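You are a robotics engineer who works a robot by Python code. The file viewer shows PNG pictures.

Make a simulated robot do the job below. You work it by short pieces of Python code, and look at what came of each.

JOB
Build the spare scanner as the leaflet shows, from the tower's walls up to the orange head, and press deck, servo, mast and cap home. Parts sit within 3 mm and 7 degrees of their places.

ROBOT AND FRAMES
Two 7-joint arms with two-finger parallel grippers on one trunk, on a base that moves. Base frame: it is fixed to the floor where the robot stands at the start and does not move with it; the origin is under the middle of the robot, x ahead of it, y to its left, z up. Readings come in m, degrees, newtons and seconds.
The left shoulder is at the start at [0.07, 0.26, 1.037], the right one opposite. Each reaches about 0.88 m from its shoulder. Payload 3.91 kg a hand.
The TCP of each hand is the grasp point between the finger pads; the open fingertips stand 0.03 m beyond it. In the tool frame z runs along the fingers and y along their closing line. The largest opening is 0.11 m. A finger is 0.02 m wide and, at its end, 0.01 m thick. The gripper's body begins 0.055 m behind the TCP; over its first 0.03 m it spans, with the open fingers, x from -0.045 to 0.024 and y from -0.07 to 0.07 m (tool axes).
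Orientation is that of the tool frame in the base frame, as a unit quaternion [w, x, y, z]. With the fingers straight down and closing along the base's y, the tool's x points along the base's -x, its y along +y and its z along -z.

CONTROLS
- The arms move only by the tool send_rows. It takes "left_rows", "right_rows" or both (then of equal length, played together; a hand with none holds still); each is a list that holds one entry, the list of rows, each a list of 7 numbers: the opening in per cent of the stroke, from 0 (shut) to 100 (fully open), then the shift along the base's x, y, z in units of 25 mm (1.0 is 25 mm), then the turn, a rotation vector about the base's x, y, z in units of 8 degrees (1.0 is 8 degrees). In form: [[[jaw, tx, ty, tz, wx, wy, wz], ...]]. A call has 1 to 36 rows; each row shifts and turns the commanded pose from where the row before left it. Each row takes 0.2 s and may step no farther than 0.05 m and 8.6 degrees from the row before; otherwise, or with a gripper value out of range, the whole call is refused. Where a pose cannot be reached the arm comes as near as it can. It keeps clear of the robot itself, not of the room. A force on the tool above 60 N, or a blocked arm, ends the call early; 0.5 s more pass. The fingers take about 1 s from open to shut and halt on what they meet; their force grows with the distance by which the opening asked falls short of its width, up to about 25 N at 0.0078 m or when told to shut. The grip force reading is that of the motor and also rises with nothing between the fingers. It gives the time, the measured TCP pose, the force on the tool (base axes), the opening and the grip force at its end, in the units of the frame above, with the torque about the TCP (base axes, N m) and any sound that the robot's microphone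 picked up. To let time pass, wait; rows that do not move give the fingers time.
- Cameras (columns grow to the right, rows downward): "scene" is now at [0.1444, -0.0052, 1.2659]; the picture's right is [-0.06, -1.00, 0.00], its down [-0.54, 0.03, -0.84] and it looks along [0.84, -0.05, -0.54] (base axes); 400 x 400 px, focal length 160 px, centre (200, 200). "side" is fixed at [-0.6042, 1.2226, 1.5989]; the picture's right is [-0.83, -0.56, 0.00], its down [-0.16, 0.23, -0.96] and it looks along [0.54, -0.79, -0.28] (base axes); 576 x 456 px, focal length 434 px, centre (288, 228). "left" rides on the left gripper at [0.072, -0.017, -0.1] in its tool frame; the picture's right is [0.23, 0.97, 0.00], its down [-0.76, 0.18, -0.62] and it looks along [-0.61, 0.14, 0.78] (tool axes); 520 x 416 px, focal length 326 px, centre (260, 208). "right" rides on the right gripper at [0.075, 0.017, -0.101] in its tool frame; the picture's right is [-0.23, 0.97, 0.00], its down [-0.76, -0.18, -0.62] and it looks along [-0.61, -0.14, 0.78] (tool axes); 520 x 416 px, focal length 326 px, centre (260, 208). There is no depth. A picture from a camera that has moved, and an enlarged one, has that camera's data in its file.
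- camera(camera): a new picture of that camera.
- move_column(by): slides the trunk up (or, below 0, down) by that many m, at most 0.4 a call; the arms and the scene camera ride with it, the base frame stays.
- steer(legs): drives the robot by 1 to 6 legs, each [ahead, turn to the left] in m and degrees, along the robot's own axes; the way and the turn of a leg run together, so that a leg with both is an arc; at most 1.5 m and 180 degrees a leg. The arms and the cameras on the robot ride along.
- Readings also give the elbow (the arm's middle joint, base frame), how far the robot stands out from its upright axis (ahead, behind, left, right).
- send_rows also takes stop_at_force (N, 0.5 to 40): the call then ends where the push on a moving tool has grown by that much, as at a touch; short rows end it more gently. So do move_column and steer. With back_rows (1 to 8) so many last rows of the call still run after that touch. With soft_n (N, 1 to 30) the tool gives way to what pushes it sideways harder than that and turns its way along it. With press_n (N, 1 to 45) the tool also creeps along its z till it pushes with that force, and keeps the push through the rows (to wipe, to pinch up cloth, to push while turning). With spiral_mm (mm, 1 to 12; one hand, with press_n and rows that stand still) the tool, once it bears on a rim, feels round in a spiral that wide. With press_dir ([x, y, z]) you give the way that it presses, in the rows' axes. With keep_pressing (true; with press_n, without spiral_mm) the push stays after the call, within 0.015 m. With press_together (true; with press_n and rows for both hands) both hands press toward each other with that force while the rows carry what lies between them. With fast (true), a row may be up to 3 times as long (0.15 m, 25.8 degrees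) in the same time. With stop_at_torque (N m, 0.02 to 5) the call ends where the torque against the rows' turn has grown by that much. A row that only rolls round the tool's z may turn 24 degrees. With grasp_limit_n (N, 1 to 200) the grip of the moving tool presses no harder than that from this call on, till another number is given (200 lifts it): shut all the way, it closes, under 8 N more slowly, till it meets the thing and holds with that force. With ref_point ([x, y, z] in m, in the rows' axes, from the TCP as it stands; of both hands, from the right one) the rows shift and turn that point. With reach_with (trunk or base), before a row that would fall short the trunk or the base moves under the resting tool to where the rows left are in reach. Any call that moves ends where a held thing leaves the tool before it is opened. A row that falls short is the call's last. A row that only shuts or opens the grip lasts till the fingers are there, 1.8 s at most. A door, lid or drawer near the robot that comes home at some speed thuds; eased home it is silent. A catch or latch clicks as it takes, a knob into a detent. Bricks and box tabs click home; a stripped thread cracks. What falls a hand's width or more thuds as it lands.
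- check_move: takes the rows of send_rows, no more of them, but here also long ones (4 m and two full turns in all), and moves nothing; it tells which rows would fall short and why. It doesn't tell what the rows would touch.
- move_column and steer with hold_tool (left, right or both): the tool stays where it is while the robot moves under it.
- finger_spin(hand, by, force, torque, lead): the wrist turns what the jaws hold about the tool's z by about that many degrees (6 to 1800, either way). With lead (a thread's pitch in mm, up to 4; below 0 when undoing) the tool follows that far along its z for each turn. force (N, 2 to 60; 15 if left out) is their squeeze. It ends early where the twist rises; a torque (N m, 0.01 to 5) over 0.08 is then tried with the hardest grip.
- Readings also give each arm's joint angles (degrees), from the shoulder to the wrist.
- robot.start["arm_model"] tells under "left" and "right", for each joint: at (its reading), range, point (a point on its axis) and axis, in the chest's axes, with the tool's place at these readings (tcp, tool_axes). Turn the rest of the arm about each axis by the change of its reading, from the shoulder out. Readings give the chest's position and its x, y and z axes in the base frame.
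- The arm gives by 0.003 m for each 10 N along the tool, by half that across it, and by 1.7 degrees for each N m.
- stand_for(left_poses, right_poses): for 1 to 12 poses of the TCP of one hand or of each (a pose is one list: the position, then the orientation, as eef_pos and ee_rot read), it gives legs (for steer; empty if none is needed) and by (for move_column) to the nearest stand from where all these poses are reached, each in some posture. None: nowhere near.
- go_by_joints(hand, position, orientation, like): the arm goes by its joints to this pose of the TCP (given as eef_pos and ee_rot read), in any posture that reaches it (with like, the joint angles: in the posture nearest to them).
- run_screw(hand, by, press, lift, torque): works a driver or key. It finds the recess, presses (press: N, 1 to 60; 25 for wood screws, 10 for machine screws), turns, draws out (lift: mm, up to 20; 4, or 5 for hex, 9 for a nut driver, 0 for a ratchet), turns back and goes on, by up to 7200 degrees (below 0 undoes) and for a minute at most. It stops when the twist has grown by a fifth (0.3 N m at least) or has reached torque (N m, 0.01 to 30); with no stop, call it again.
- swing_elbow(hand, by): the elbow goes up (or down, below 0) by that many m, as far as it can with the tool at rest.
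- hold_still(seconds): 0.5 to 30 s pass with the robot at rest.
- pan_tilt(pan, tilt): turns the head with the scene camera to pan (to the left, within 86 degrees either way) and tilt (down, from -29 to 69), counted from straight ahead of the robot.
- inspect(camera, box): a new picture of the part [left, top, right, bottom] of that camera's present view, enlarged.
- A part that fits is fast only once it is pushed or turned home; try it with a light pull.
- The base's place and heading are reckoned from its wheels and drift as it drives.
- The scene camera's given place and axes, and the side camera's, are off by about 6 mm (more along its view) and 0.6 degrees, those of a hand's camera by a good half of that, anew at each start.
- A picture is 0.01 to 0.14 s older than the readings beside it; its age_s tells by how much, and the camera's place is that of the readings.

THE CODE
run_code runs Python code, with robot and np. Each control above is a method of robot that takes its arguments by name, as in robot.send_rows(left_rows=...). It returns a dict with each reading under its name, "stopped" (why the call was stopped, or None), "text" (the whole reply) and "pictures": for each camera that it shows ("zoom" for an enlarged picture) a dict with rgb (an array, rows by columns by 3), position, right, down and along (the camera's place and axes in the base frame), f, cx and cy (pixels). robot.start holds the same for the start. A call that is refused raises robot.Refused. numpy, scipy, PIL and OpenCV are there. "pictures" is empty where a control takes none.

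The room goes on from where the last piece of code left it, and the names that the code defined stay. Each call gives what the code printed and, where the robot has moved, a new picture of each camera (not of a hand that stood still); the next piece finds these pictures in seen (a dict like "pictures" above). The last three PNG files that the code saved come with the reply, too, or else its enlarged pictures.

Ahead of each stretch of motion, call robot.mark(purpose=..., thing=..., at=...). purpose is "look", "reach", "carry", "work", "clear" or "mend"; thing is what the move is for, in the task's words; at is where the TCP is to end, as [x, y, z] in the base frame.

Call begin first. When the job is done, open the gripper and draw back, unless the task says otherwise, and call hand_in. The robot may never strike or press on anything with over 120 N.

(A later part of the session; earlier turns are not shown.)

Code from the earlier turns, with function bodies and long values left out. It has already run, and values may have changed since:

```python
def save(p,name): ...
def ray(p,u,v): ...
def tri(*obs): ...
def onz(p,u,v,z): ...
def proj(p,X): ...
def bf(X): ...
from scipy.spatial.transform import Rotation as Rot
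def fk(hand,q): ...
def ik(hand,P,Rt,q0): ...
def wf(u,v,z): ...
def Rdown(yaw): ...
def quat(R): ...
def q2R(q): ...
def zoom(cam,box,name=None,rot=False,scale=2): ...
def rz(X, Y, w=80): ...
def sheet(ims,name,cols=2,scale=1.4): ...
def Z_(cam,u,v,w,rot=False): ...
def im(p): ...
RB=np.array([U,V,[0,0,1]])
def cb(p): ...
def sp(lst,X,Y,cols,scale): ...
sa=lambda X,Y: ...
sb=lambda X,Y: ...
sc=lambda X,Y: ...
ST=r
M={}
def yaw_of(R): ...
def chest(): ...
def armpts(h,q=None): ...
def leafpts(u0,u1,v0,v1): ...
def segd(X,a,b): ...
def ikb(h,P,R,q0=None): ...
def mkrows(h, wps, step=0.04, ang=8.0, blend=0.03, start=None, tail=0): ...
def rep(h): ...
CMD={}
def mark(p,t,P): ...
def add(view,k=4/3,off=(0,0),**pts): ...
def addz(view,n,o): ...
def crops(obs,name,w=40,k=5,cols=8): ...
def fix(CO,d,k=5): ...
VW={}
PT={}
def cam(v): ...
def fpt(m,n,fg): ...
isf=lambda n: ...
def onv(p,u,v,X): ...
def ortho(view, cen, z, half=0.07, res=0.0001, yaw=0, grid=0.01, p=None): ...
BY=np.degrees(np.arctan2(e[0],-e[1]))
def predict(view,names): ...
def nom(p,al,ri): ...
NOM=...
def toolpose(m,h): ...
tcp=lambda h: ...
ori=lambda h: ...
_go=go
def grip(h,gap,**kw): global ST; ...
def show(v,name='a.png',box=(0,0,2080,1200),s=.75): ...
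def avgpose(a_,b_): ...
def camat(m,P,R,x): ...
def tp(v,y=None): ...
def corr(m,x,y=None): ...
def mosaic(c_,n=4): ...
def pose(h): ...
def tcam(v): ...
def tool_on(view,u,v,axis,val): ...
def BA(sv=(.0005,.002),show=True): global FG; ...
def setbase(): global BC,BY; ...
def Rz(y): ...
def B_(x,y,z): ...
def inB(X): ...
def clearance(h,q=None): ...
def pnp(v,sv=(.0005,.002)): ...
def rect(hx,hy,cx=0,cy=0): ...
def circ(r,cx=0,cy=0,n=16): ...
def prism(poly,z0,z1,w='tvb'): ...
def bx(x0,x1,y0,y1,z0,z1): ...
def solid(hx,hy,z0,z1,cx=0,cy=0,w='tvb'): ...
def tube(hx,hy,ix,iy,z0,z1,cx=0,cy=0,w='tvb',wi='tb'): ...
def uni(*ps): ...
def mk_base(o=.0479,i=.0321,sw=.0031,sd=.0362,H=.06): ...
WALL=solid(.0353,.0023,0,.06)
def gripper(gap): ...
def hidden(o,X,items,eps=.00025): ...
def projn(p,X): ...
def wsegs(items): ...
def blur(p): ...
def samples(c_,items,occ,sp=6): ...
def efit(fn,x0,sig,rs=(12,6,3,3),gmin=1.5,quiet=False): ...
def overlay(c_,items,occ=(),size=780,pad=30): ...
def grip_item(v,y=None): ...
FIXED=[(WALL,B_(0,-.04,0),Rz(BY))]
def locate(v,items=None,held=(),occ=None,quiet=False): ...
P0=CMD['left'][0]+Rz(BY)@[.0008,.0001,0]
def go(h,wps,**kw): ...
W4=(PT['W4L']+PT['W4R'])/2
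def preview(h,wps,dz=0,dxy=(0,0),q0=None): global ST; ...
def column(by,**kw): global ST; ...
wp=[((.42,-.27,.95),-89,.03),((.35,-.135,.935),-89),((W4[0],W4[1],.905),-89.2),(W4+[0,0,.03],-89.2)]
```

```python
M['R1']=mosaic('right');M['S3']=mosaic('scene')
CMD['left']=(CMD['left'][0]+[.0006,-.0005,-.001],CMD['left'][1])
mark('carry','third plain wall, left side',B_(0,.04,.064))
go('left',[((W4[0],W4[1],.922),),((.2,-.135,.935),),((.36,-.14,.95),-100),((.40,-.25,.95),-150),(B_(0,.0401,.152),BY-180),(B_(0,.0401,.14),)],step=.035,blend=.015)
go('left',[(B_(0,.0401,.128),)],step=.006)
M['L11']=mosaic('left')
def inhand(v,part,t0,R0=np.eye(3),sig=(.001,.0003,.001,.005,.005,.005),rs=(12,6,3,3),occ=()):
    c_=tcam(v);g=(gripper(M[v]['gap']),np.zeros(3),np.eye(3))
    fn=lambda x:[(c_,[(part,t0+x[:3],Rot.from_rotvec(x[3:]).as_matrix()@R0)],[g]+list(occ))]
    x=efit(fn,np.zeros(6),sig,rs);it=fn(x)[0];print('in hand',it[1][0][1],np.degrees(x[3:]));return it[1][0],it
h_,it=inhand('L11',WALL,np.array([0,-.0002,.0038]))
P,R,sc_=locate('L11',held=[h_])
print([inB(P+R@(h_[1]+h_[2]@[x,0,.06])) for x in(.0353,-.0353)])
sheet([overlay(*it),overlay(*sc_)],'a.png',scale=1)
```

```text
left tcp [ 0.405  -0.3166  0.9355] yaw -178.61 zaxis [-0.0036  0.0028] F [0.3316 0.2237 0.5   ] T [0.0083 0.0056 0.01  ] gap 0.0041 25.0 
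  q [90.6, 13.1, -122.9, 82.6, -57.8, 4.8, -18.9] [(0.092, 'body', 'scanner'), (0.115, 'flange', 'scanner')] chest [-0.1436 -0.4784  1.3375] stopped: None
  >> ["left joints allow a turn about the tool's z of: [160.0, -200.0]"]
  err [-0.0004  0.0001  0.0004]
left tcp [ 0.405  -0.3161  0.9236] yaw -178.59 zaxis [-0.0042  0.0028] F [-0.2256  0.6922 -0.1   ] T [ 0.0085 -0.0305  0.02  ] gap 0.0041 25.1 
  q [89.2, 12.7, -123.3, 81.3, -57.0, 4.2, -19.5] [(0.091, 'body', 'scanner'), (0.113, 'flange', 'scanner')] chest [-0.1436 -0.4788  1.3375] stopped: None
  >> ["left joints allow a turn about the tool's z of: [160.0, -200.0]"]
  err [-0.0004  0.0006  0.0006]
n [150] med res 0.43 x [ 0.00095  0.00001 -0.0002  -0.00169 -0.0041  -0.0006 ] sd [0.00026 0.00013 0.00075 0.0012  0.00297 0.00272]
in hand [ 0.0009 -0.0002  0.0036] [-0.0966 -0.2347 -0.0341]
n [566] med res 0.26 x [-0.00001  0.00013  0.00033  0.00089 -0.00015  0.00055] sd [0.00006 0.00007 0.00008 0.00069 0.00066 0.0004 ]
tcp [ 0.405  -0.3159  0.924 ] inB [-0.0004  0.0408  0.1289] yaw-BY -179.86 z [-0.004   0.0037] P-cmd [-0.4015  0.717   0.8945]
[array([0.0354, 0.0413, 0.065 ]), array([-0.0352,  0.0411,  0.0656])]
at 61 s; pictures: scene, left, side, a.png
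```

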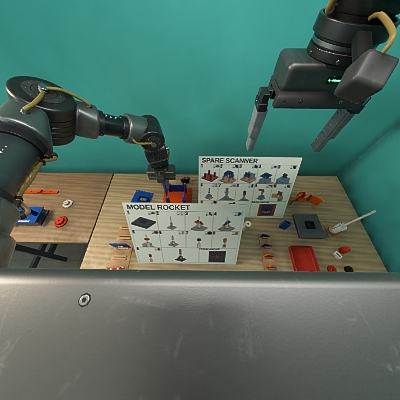

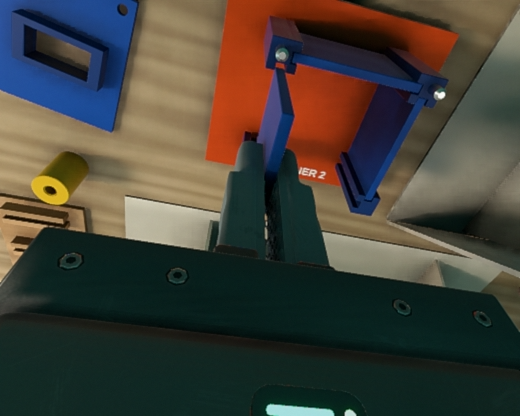

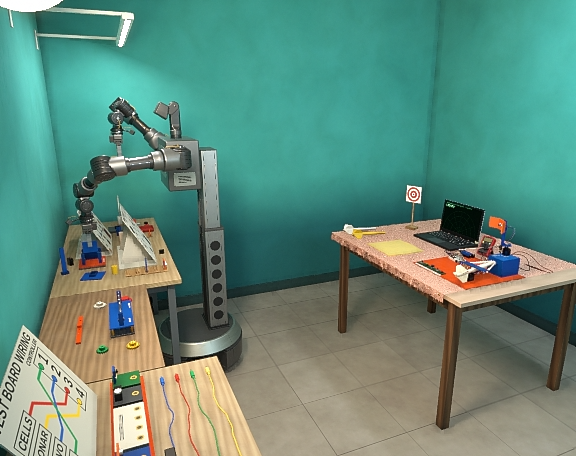

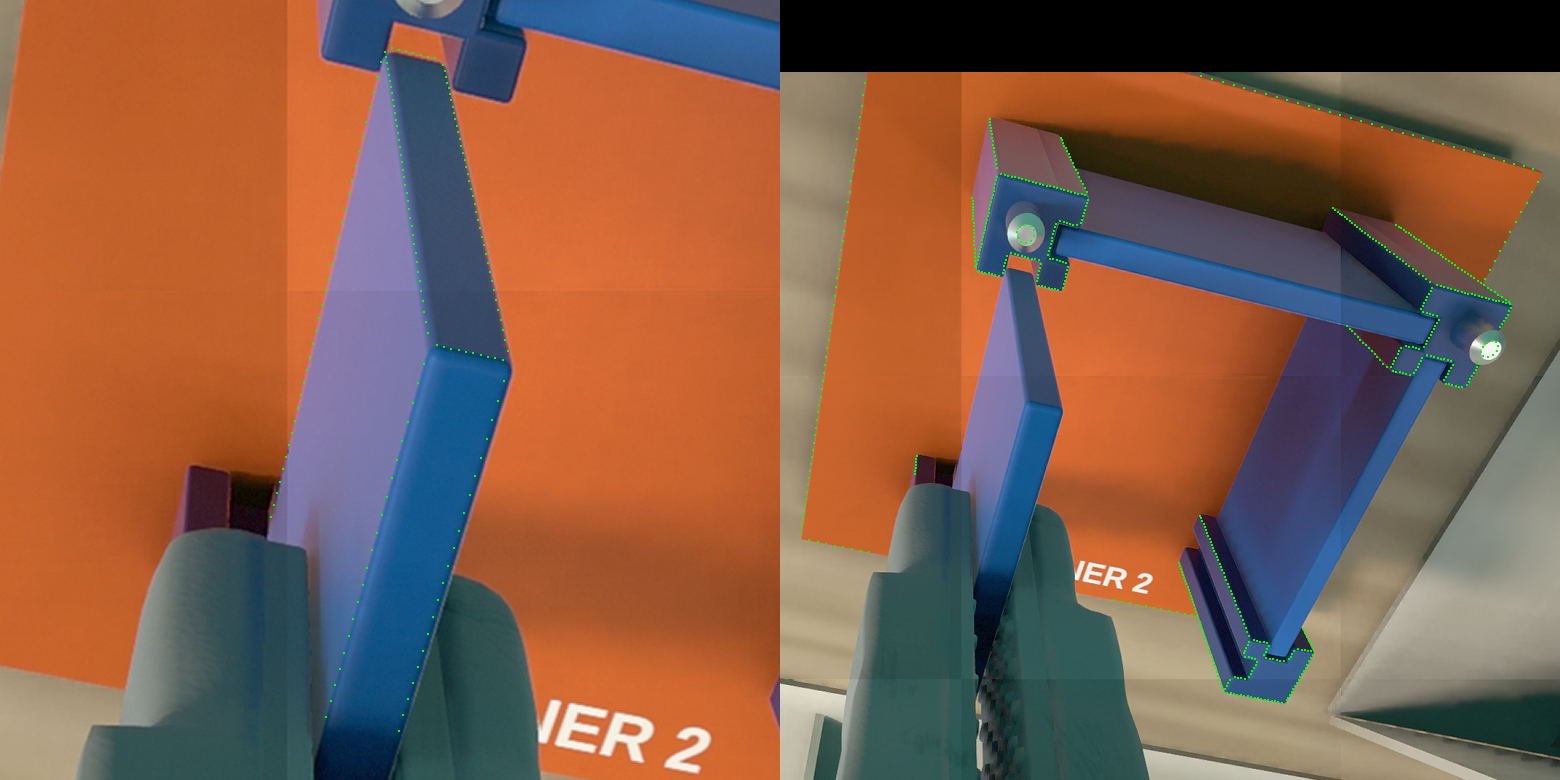

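```python
WALL=solid(.0353,.00245,0,.06)
P0=CMD['left'][0]+Rz(BY)@[.0002,-.0011,0]
go('left',[(P0+[0,0,-.002],),(P0+[0,0,-.066],)],step=.005,blend=0,stop_at_force=8)
print(inB(tcp('left')))
```

```text
left tcp [ 0.4053 -0.3175  0.8581] yaw -178.63 zaxis [-0.0048  0.0027] F [-2.4969  0.1252  1.4   ] T [-0.0166 -0.0112 -0.05  ] gap 0.0041 25.4 
  q [81.7, 9.9, -125.4, 72.0, -52.7, 3.0, -24.0] [(0.09, 'body', 'scanner'), (0.097, 'j6', 'scanner')] chest [-0.1469 -0.4775  1.3374] stopped: None
  >> ["left joints allow a turn about the tool's z of: [160.0, -220.0]"]
  err [-0.0004  0.0003  0.001 ]
[-0.0002  0.0393  0.063 ]
at 64 s; pictures: scene, left, side
```

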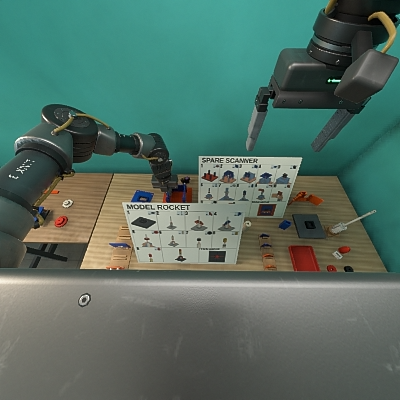

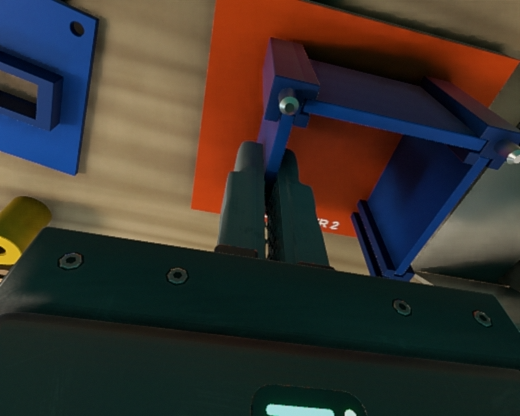

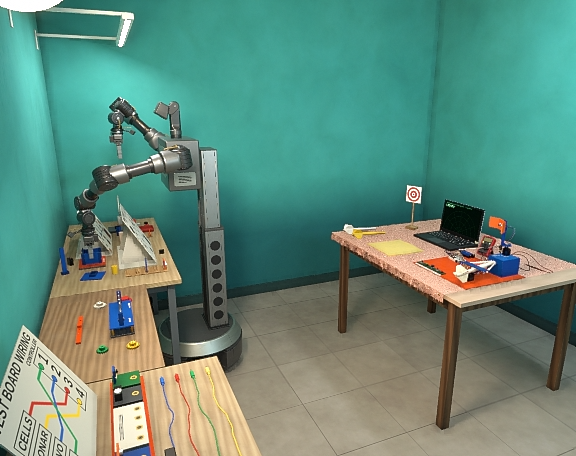

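```python
FIXED.append((WALL,B_(0,.04,0),Rz(BY)))
mark('clear','third plain wall',B_(0,.04,.125))
grip('left',.022)
W3=(PT['W3L']+PT['W3R'])/2
mark('reach','wall with the grommet',W3+[0,0,.005])
go('left',[(B_(0,.04,.125),None,.03),((.40,-.24,.93),-145),((.36,-.137,.93),-97),((W3[0],W3[1],.905),-89.1),(W3+[0,0,.03],)],blend=.02)
go('left',[(W3+[0,0,.005],)],step=.0125)
grip('left',0)
M['L12']=mosaic('left')
assert .003<ST['left_finger_gap']<.006
mark('carry','wall with the grommet, front',B_(-.04,0,.064))
go('left',[((W3[0],W3[1],.91),),((.36,-.137,.945),),((.372,-.28,.95),BY-90),(B_(-.0401,0,.152),),(B_(-.0401,0,.14),)],step=.035,blend=.02)
go('left',[(B_(-.0401,0,.128),)],step=.006)
M['L13']=mosaic('left')
h_,it=inhand('L13',WALL,np.array([0,-.0002,.0044]))
P,R,sc_=locate('L13',held=[h_])
print([inB(P+R@(h_[1]+h_[2]@[x,0,.06])) for x in(.0353,-.0353)])
sheet([overlay(*it),overlay(*sc_)],'a.png',scale=1)
```

```text
left tcp [ 0.4063 -0.318   0.8593] yaw -178.75 zaxis [-0.0043  0.0021] F [-0.2139 -1.4711  0.3   ] T [ 0.0389 -0.022  -0.01  ] gap 0.0221 0.2 
  q [81.7, 9.9, -125.5, 71.8, -52.7, 3.1, -24.1] [(0.091, 'body', 'scanner'), (0.097, 'j6', 'scanner')] chest [-0.1464 -0.4775  1.3374] stopped: None
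  >> ["left joints allow a turn about the tool's z of: [160.0, -220.0]"]
left tcp [ 0.1436 -0.1371  0.8769] yaw -89.07 zaxis [-0.004  -0.0008] F [-0.3856 -0.5013 -0.4   ] T [ 0.011   0.0195 -0.03  ] gap 0.0294 0.3 
  q [72.9, 54.0, -120.6, 128.1, -58.1, -34.1, 67.0] [(0.031, 'body', 'rocket'), (0.049, 'flange', 'rocket')] chest [-0.1448 -0.478   1.336 ] stopped: None
  >> ["left joints allow a turn about the tool's z of: [240.0, -100.0]"]
  err [-0.0018 -0.0008  0.0019]
left tcp [ 0.1451 -0.1361  0.8497] yaw -89.04 zaxis [-0.0048 -0.0012] F [-0.1947  0.1099 -0.6   ] T [-0.0112  0.0166  0.    ] gap 0.0294 0.1 
  q [68.9, 53.4, -120.2, 123.6, -54.1, -35.0, 62.0] [(0.032, 'body', 'rocket'), (0.043, 'flange', 'rocket')] chest [-0.145 -0.478  1.336] stopped: None
  >> ["left joints allow a turn about the tool's z of: [230.0, -110.0]"]
  err [-0.0003  0.0003 -0.0002]
left tcp [ 0.1452 -0.1359  0.8495] yaw -89.04 zaxis [-0.0047 -0.0013] F [0.6093 0.1697 0.3   ] T [-0.0137 -0.0334 -0.01  ] gap 0.0042 25.0 
  q [68.9, 53.4, -120.2, 123.5, -54.1, -34.9, 61.9] [(0.032, 'body', 'rocket'), (0.043, 'flange', 'rocket')] chest [-0.145 -0.478  1.336] stopped: None
  >> ["left joints allow a turn about the tool's z of: [230.0, -110.0]"]
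left tcp [ 0.3665 -0.357   0.9358] yaw -88.73 zaxis [-0.0017 -0.0014] F [ 0.2776 -0.054  -0.2   ] T [-0.0112  0.0166  0.02  ] gap 0.0041 25.0 
  q [83.9, 13.3, -109.1, 88.1, -69.2, -5.1, 75.1] [(0.067, 'body', 'scanner'), (0.07, 'body', 'rocket')] chest [-0.146  -0.477   1.3368] stopped: None
  >> ["left joints allow a turn about the tool's z of: [260.0, -100.0]"]
  err [0.0003 0.0007 0.0007]
left tcp [ 0.3662 -0.3578  0.9238] yaw -88.63 zaxis [-0.0041 -0.001 ] F [-0.3566 -0.7231 -0.8   ] T [0.0054 0.0278 0.02  ] gap 0.0041 24.3 
  q [82.6, 12.9, -109.6, 86.7, -68.4, -5.8, 74.4] [(0.067, 'body', 'scanner'), (0.072, 'body', 'rocket')] chest [-0.1459 -0.4774  1.3368] stopped: None
  >> ["left joints allow a turn about the tool's z of: [260.0, -100.0]"]
  err [-0.     -0.0001  0.0007]
n [150] med res 0.22 x [-0.00022  0.00004  0.00056 -0.00238 -0.00359 -0.00083] sd [0.00024 0.00012 0.00067 0.00112 0.0022  0.00214]
in hand [-0.0002 -0.0002  0.005 ] [-0.1361 -0.2056 -0.0476]
n [501] med res 0.43 x [ 0.00055  0.00112  0.00011  0.0005  -0.00015  0.00084] sd [0.00008 0.00007 0.00009 0.00075 0.00075 0.00045]
tcp [ 0.3667 -0.3567  0.9239] inB [-0.0396  0.001   0.1288] yaw-BY -89.88 z [-0.0039 -0.0005] P-cmd [0.5132 0.9739 0.8229]
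[array([-0.0399,  0.0358,  0.0637]), array([-0.0397, -0.0348,  0.064 ])]
at 76 s; pictures: scene, left, side, a.png
```

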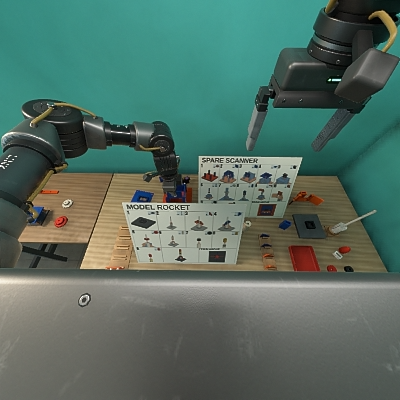

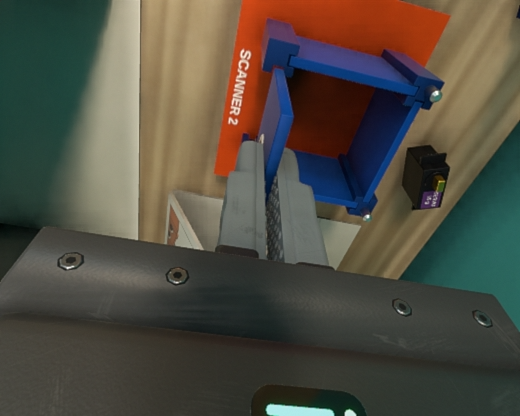

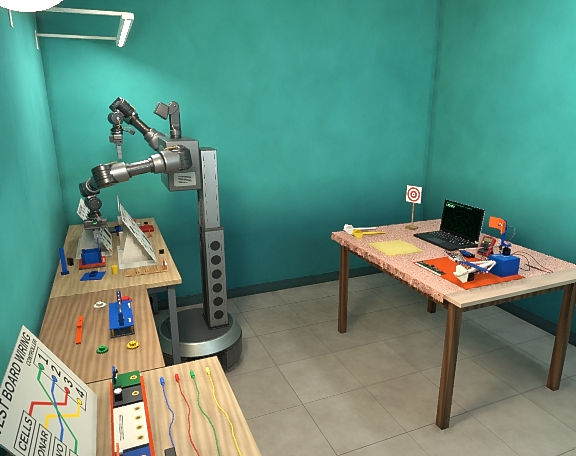

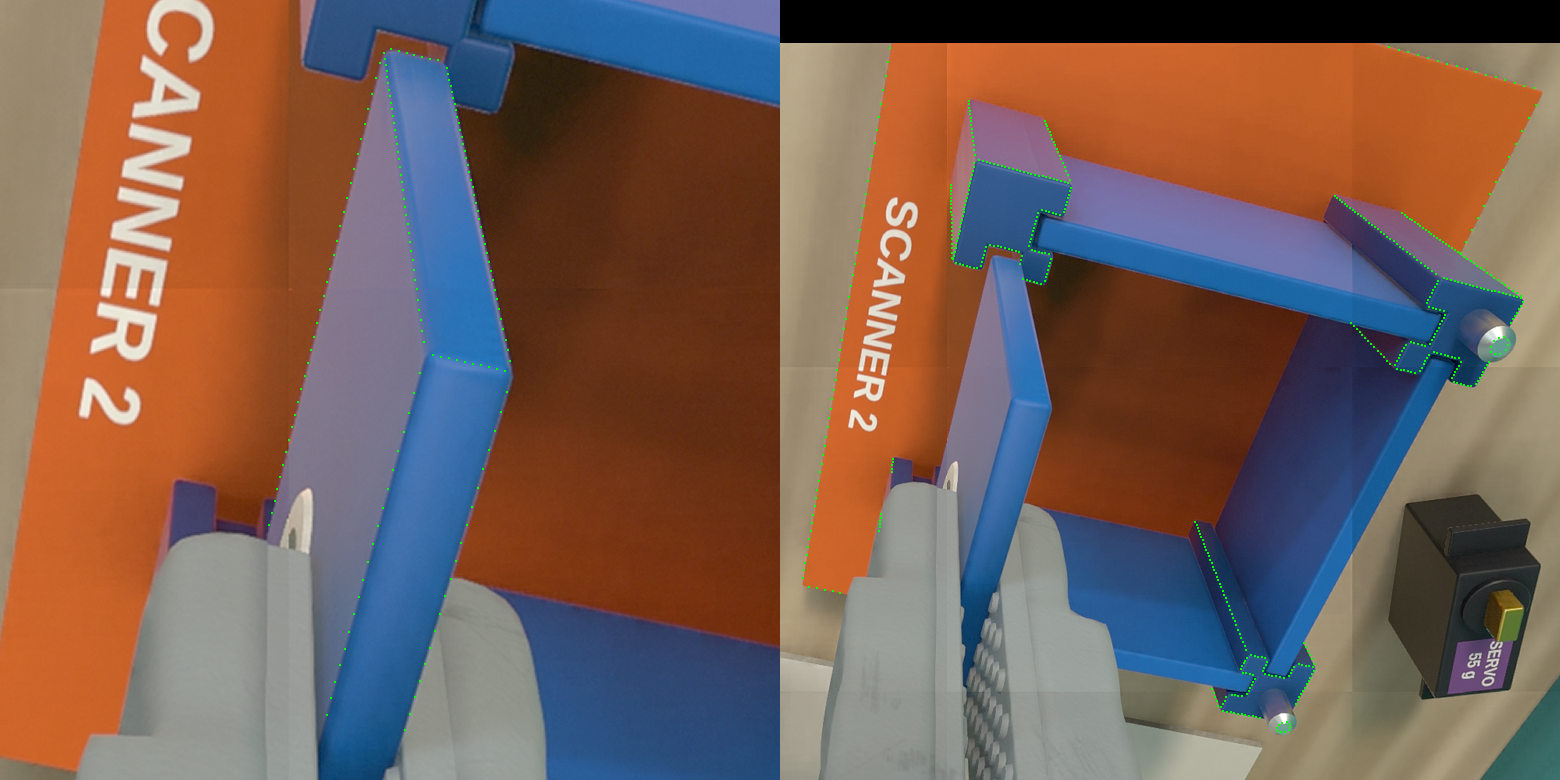

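```python
P0=CMD['left'][0]+Rz(BY)@[-.0002,-.0005,0]
go('left',[(P0+[0,0,-.002],),(P0+[0,0,-.065],)],step=.005,blend=0,stop_at_force=8)
print(inB(tcp('left')))
FIXED.append((WALL,B_(-.04,0,0),Rz(BY+90)))
e=PT['holeR']-PT['holeL'];DY=np.degrees(np.arctan2(e[0],-e[1]));DC=(PT['holeR']+PT['holeL'])/2-Rz(DY)@[.042,0,0];print(DC,DY)
sheet([ortho(v,DC,DC[2]+.01,.06,.00015,DY) for v in('L1','L2','L11','L3')],'a.png',scale=1)
```

```text
left tcp [ 0.3666 -0.3581  0.8604] yaw -88.56 zaxis [-0.0004 -0.0007] F [2.0245 0.0387 1.6   ] T [-0.0081 -0.0416 -0.05  ] gap 0.0041 25.4 
  q [76.1, 10.9, -112.1, 78.5, -63.2, -8.7, 68.7] [(0.066, 'body', 'scanner'), (0.067, 'j6', 'rocket')] chest [-0.1457 -0.4774  1.3369] stopped: None
  >> ["left joints allow a turn about the tool's z of: [260.0, -110.0]"]
  err [0.0006 0.0001 0.0024]
[-0.0397 -0.0004  0.0654]
[ 0.3979 -0.1656  0.7845] -10.897184562148738
at 79 s; pictures: scene, left, side, a.png
```

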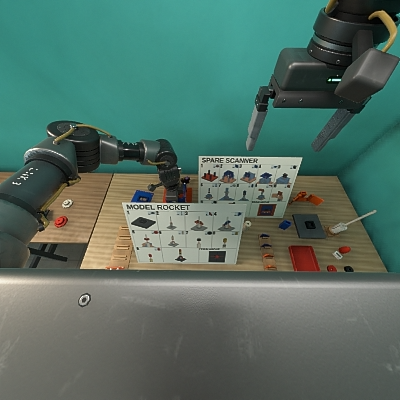

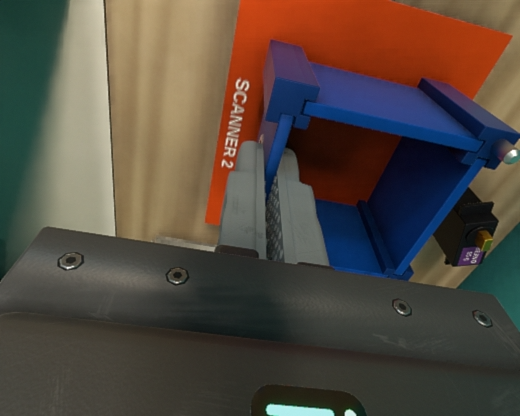

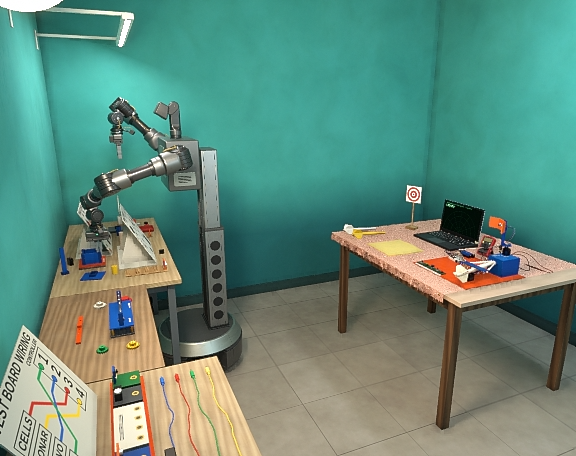

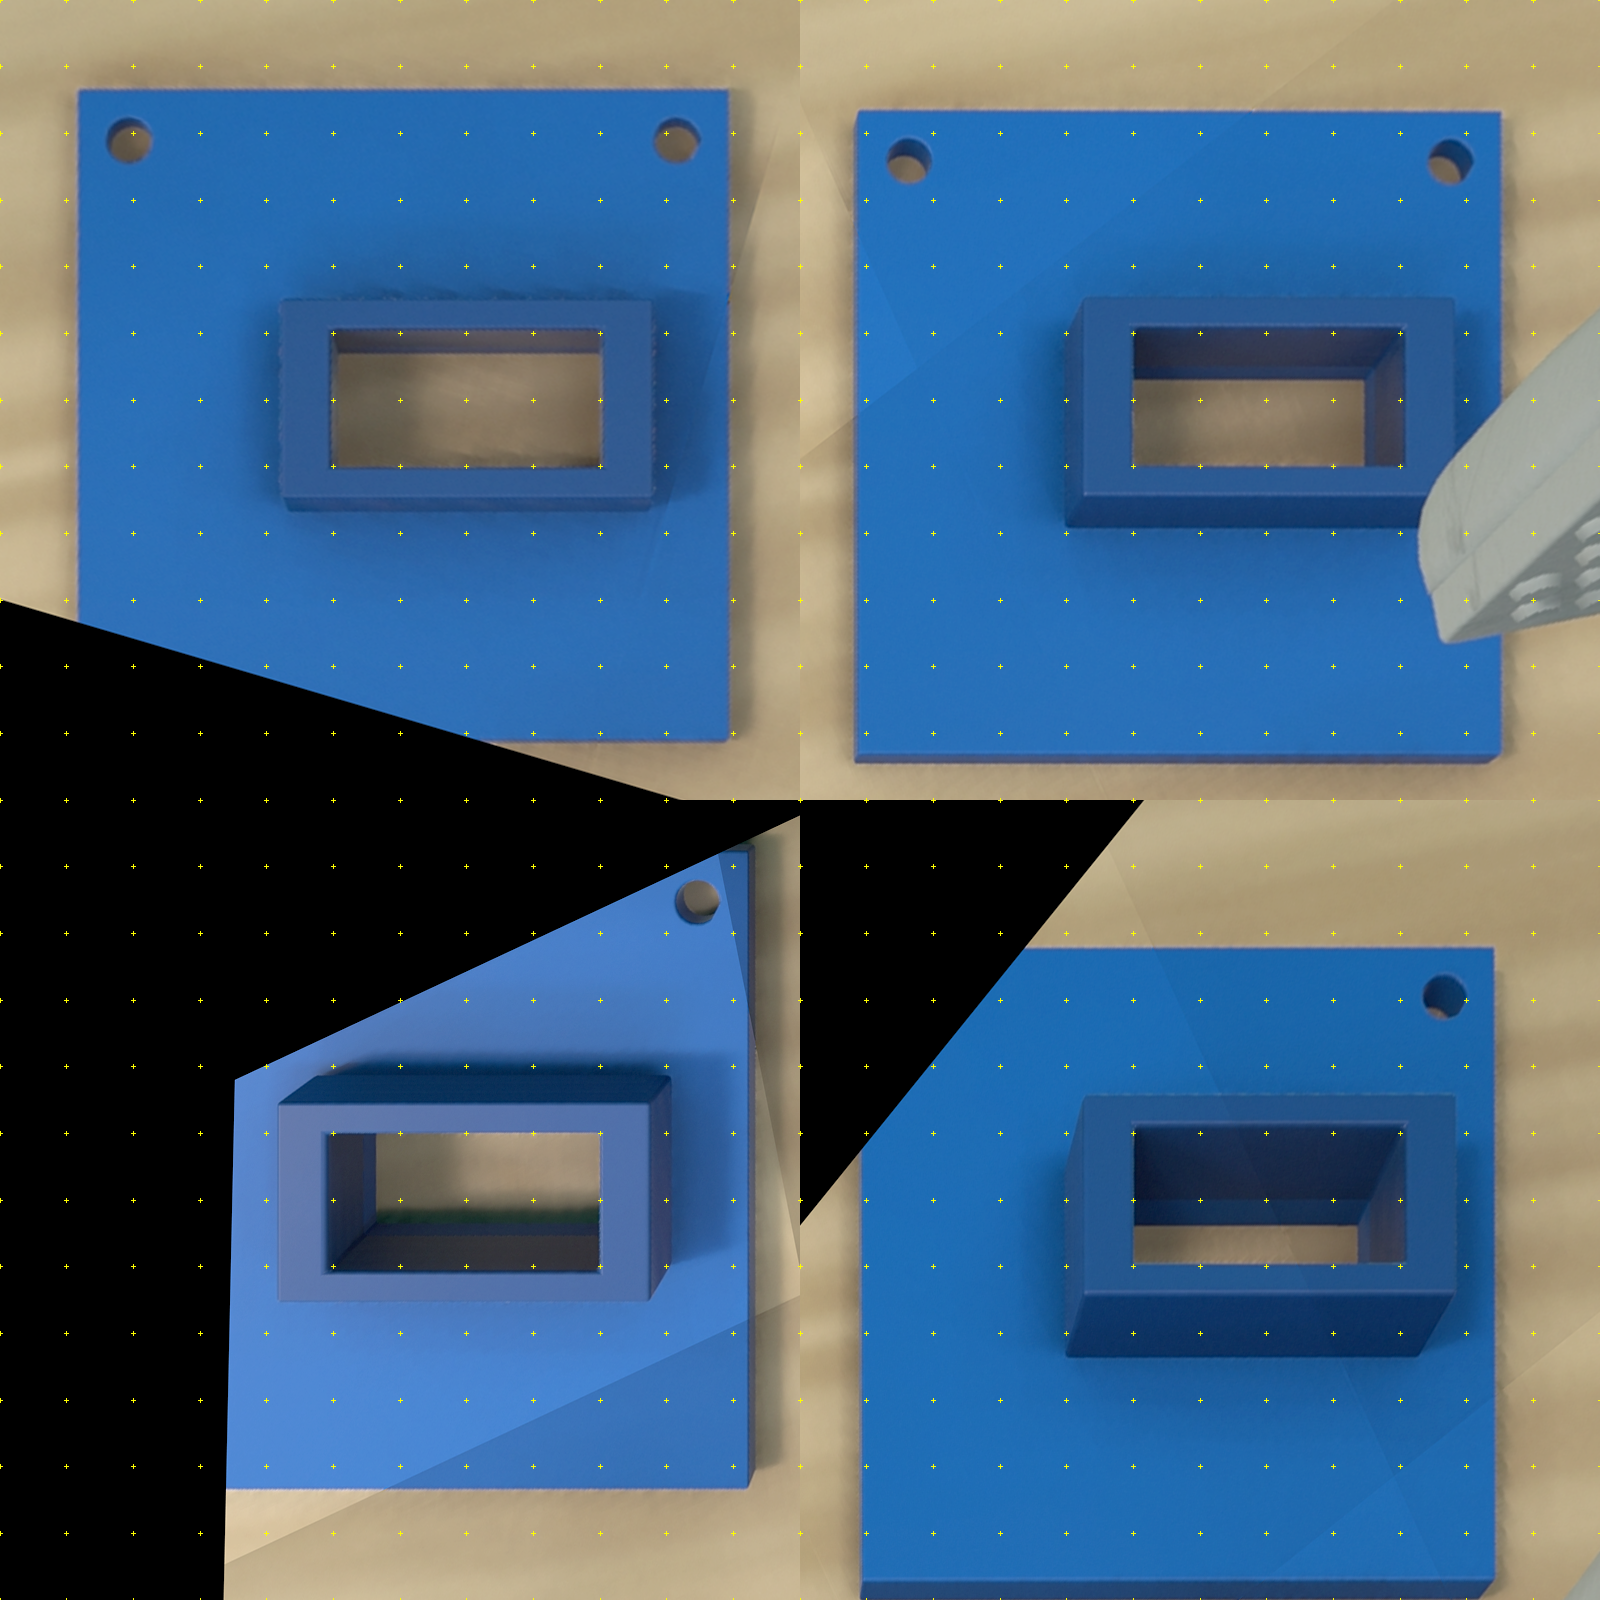

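```python
def mk_deck(h=.05,fx=.0147,fy=.0277,ix=.0105,iy=.0205,cy=-.01,fh=.012,t=.004,hr=.0035):
    top=dict(s=prism(rect(h,h),-t,0,'tb')+prism(circ(hr,.042,.042),0,0,'t')+prism(circ(hr,.042,-.042),0,0,'t'),b=[bx(-h,h,-h,h,-t,0)])
    return uni(top,tube(fx,fy,ix,iy,0,fh,0,cy,wi='t'))
def fn(x): return [(cam(v),[(mk_deck(*x[4:]),x[:3],Rz(x[3]))],[grip_item(v)]) for v in('L1','L2','L3','L11')]
x=efit(fn,[*DC,DY,.05,.0147,.0277,.0105,.0205,-.01,.012,.004,.0035],[.001]*3+[.5]+[.0005]*9,rs=(6,3,3))
DC,DY=x[:3],x[3];DECK=mk_deck(*x[4:]);DP=x[4:]
G=DC+Rz(DY)@[0,-.003,.0312]
mark('clear','wall with the grommet',B_(-.04,0,.125))
grip('left',.022)
mark('reach','deck',G)
go('left',[(B_(-.04,0,.12),None,.03),((.385,-.24,.915),-95,.042),(G+[0,0,.075],DY-90,.048),(G+[0,0,.025],)],blend=.02)
M['L14']=mosaic('left')
P,R,sc_=locate('L14',items=[(DECK,DC,Rz(DY))]);print(P-G)
sheet([overlay(*fn(x)[3]),overlay(*sc_)],'a.png',scale=1)
```

```text
n [417, 581, 630, 597] med res 0.25 x [  0.39785  -0.16567   0.78438 -10.85446   0.04979   0.01481   0.02776
   0.01045   0.02035  -0.00995   0.01098   0.00433   0.00342] sd [0.00002 0.00002 0.00004 0.03186 0.00002 0.00003 0.00004 0.00003 0.00006
 0.00004 0.00005 0.0001  0.00007]
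left tcp [ 0.3644 -0.3577  0.8583] yaw -88.74 zaxis [-0.0006  0.001 ] F [-0.5322  0.9679 -0.4   ] T [ 0.0056 -0.0083  0.    ] gap 0.0221 0.1 
  q [75.9, 10.8, -112.1, 78.5, -63.1, -8.8, 68.7] [(0.065, 'body', 'scanner'), (0.066, 'j6', 'rocket')] chest [-0.1459 -0.4773  1.3368] stopped: None
  >> ["left joints allow a turn about the tool's z of: [260.0, -110.0]"]
left tcp [ 0.397  -0.1671  0.8411] yaw -100.97 zaxis [ 0.0017 -0.0038] F [-0.1967  0.4704 -0.5   ] T [ 0.0029 -0.0222  0.02  ] gap 0.0478 0.0 
  q [77.2, 29.5, -118.3, 74.1, -53.6, -1.8, 34.9] [(0.106, 'j6', 'rocket'), (0.116, 'j5', 'rocket')] chest [-0.1455 -0.4769  1.3364] stopped: None
  >> ["left joints allow a turn about the tool's z of: [220.0, -150.0]"]
  err [-0.0002  0.0015  0.0006]
n [59] med res 0.42 x [-0.00018 -0.00045  0.00024 -0.00021  0.00015  0.00012] sd [0.00022 0.0002  0.00044 0.00196 0.00194 0.00179]
tcp [ 0.3969 -0.1675  0.8414] inB [-0.0051  0.1894  0.0463] yaw-BY -102.27 z [ 0.0015 -0.004 ] P-cmd [-0.4129  1.0732  0.8033]
[-0.0004  0.0011  0.0258]
at 83 s; pictures: scene, left, side, a.png
```

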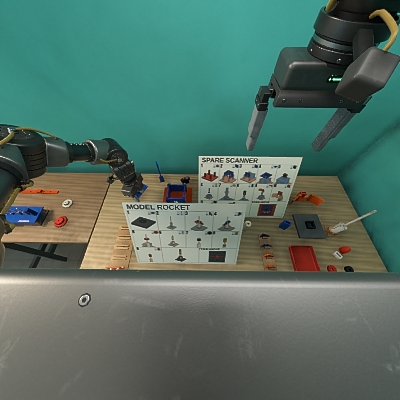

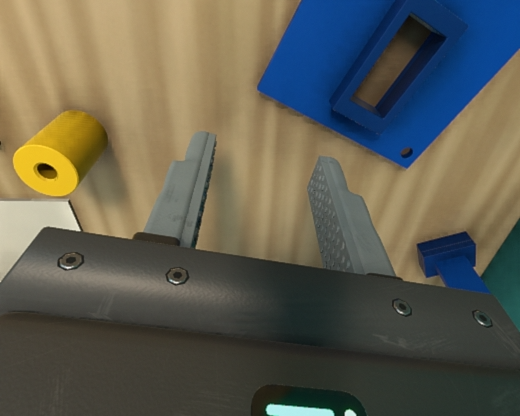

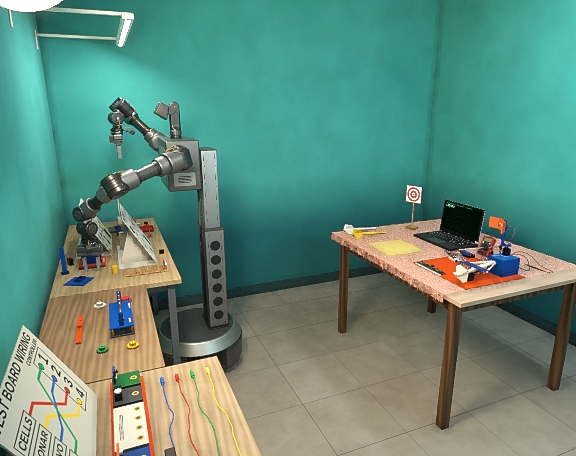

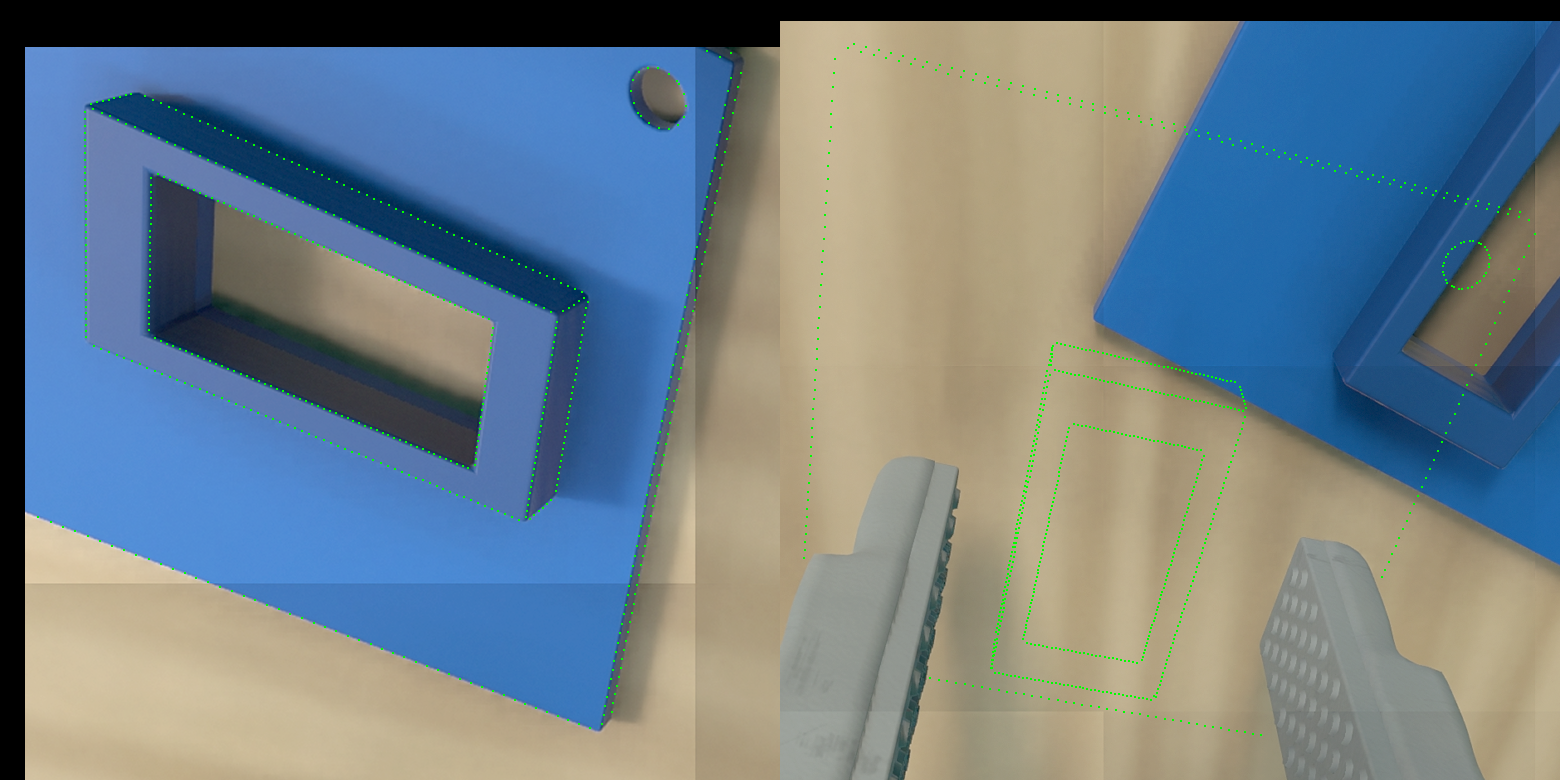

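```python
print(ST['text'][-300:])
VW['L14']=np.zeros(6);c_=cam('L14')
fr=onz(c_,259*4,91*4,DC[2]);br=onz(c_,406.5*4,168*4,DC[2]);e=br-fr;y0=np.degrees(np.arctan2(e[1],e[0]));c0=(fr+br)/2+Rz(y0)@[0,.05,0];print(c0,y0,np.linalg.norm(e))
def fitpart(views,part,c0,y0,sig=(.003,.003,.0005,2),rs=(12,6,3,3),occ=()):
    fn=lambda x:[(cam(v),[(part,x[:3],Rz(x[3]))],([grip_item(v)] if M[v]['cam'] in NOM else [])+list(occ)) for v in views]
    x=efit(fn,[*c0,y0],sig,rs);return x[:3],x[3],fn(x)
DC,DY,sc_=fitpart(['L14'],DECK,c0,y0)
M['S4']=mosaic('scene')
sheet([overlay(*sc_[0]),im(zoom('side',[50,215,146,311])).resize((780,780))],'a.png',scale=1)
show('S4','b.png',box=(200,580,1600,1120),s=1.1)
```

```text
[220.0, -150.0]
trunk travel left (down, up): [-0.847, 0.093]
robot x, y, heading: [1.2963, -0.52, 56.8]
stands out: [0.607, 0.284, 0.506, 0.468]
chest position: [1.294, -0.5173, 1.3364]
chest axes: [[0.5457, 0.838, 0.0], [-0.838, 0.5457, -0.0001], [-0.0001, 0.0001, 1.0]]
head pan, tilt: [0.0, 60.1]
[ 0.4595 -0.1178  0.7844] -25.760042797689913 0.09749907809199539
n [587] med res 0.44 x [  0.45918  -0.1181    0.78457 -25.92725] sd [0.00003 0.00002 0.00007 0.04518]
at 83 s; pictures: a.png, b.png
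```

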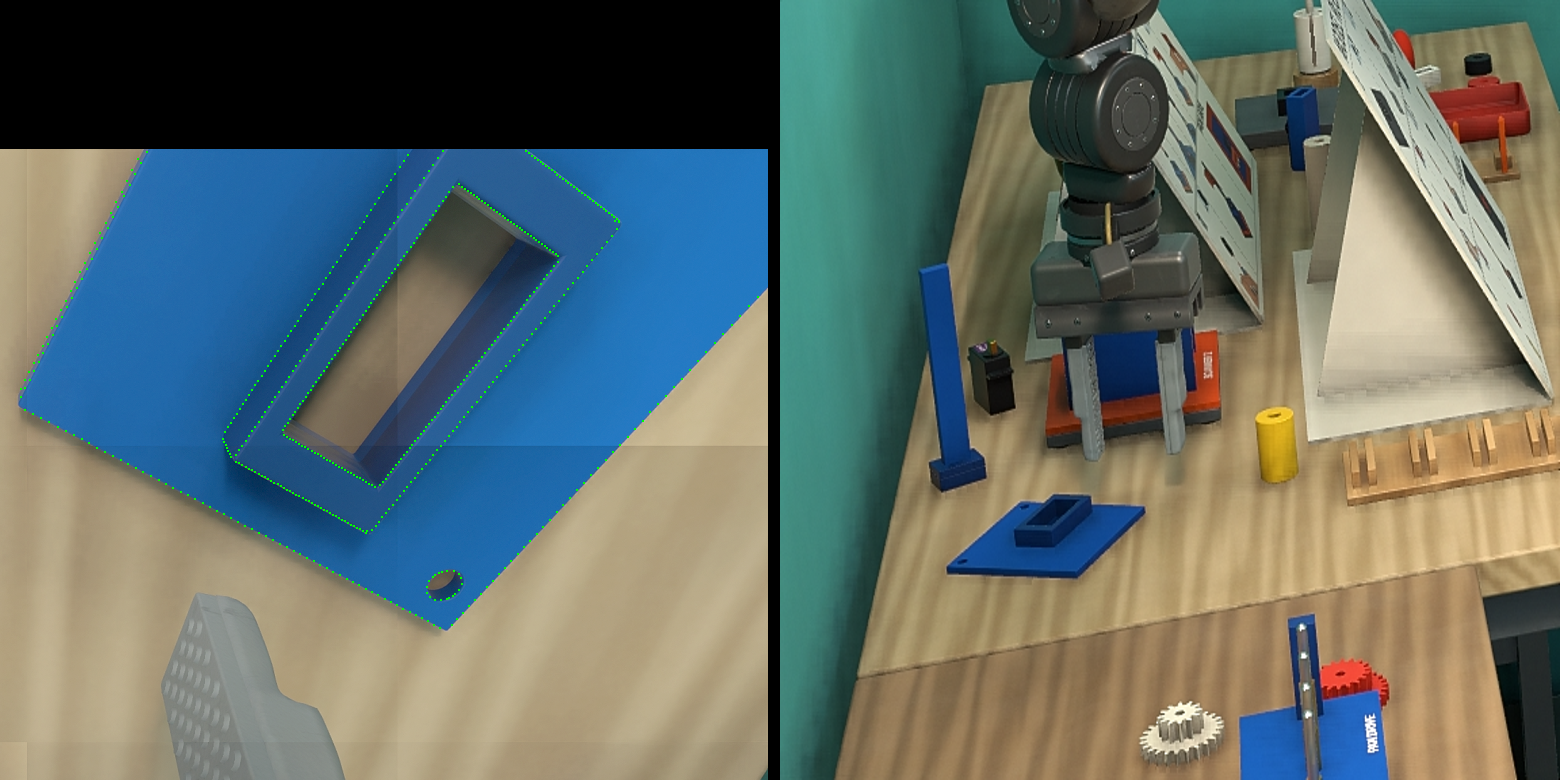

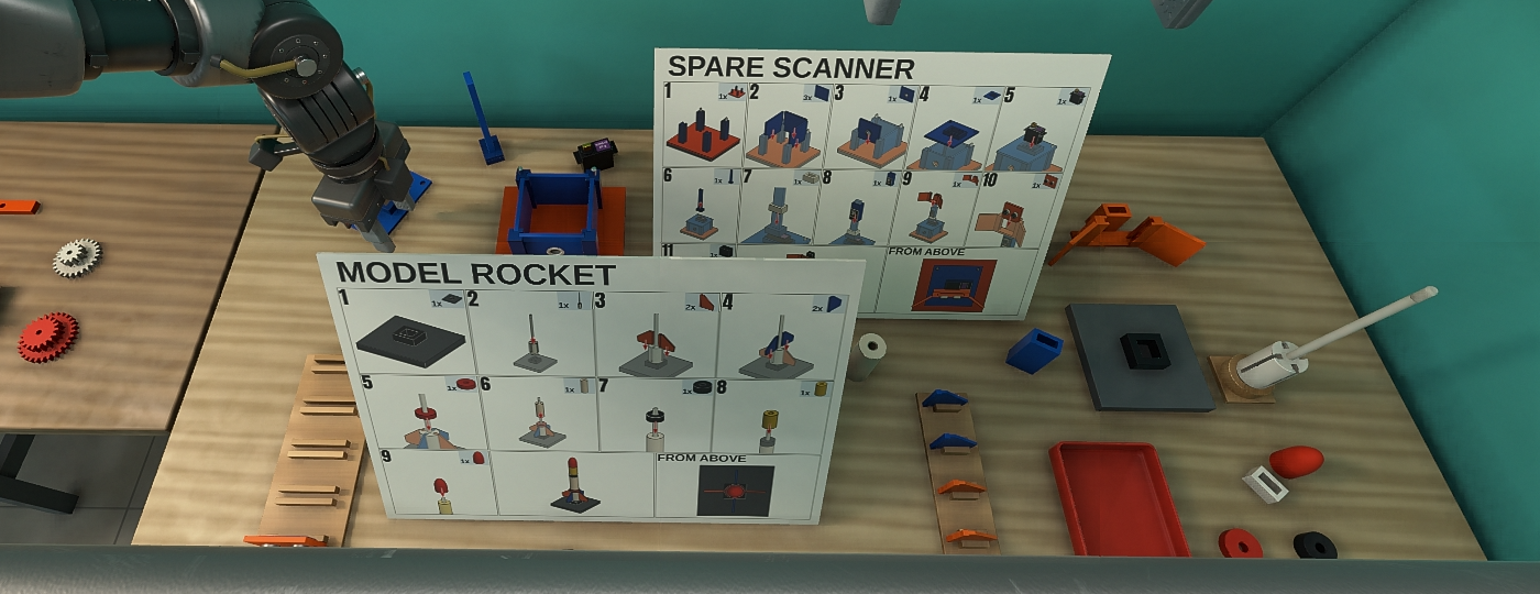

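```python
G=DC+Rz(DY)@[0,-.003,.031]
wp=[(G+[0,0,.027],DY-90)]
go('left',wp+[(G,)],check=True)
mark('reach','deck',G)
go('left',wp,step=.03)
M['L15']=mosaic('left')
D2,DY2,sc_=fitpart(['L15'],DECK,DC,DY);print(D2-DC,DY2-DY)
sheet([overlay(*sc_[0])],'a.png',cols=1,scale=1)
```

```text
4 every row is in reach
left tcp [ 0.4574 -0.1192  0.844 ] yaw -115.94 zaxis [-0.003  0.   ] F [-0.025  -0.4994  1.1   ] T [-0.0141  0.0388  0.01  ] gap 0.0478 0.1 
  q [77.9, 23.6, -125.0, 51.8, -51.0, 14.0, 9.7] [(0.156, 'fore', 'rocket'), (0.18, 'j6', 'rocket')] chest [-0.1444 -0.4778  1.3354] stopped: None
  >> ["left joints allow a turn about the tool's z of: [190.0, -360.0]"]
  err [-0.0005  0.0016  0.0014]
n [699] med res 0.27 x [  0.45932  -0.11798   0.78442 -26.01191] sd [0.00002 0.00003 0.00007 0.03324]
[ 0.0001  0.0001 -0.0001] -0.08465457804499366
at 84 s; pictures: scene, left, side, a.png
```

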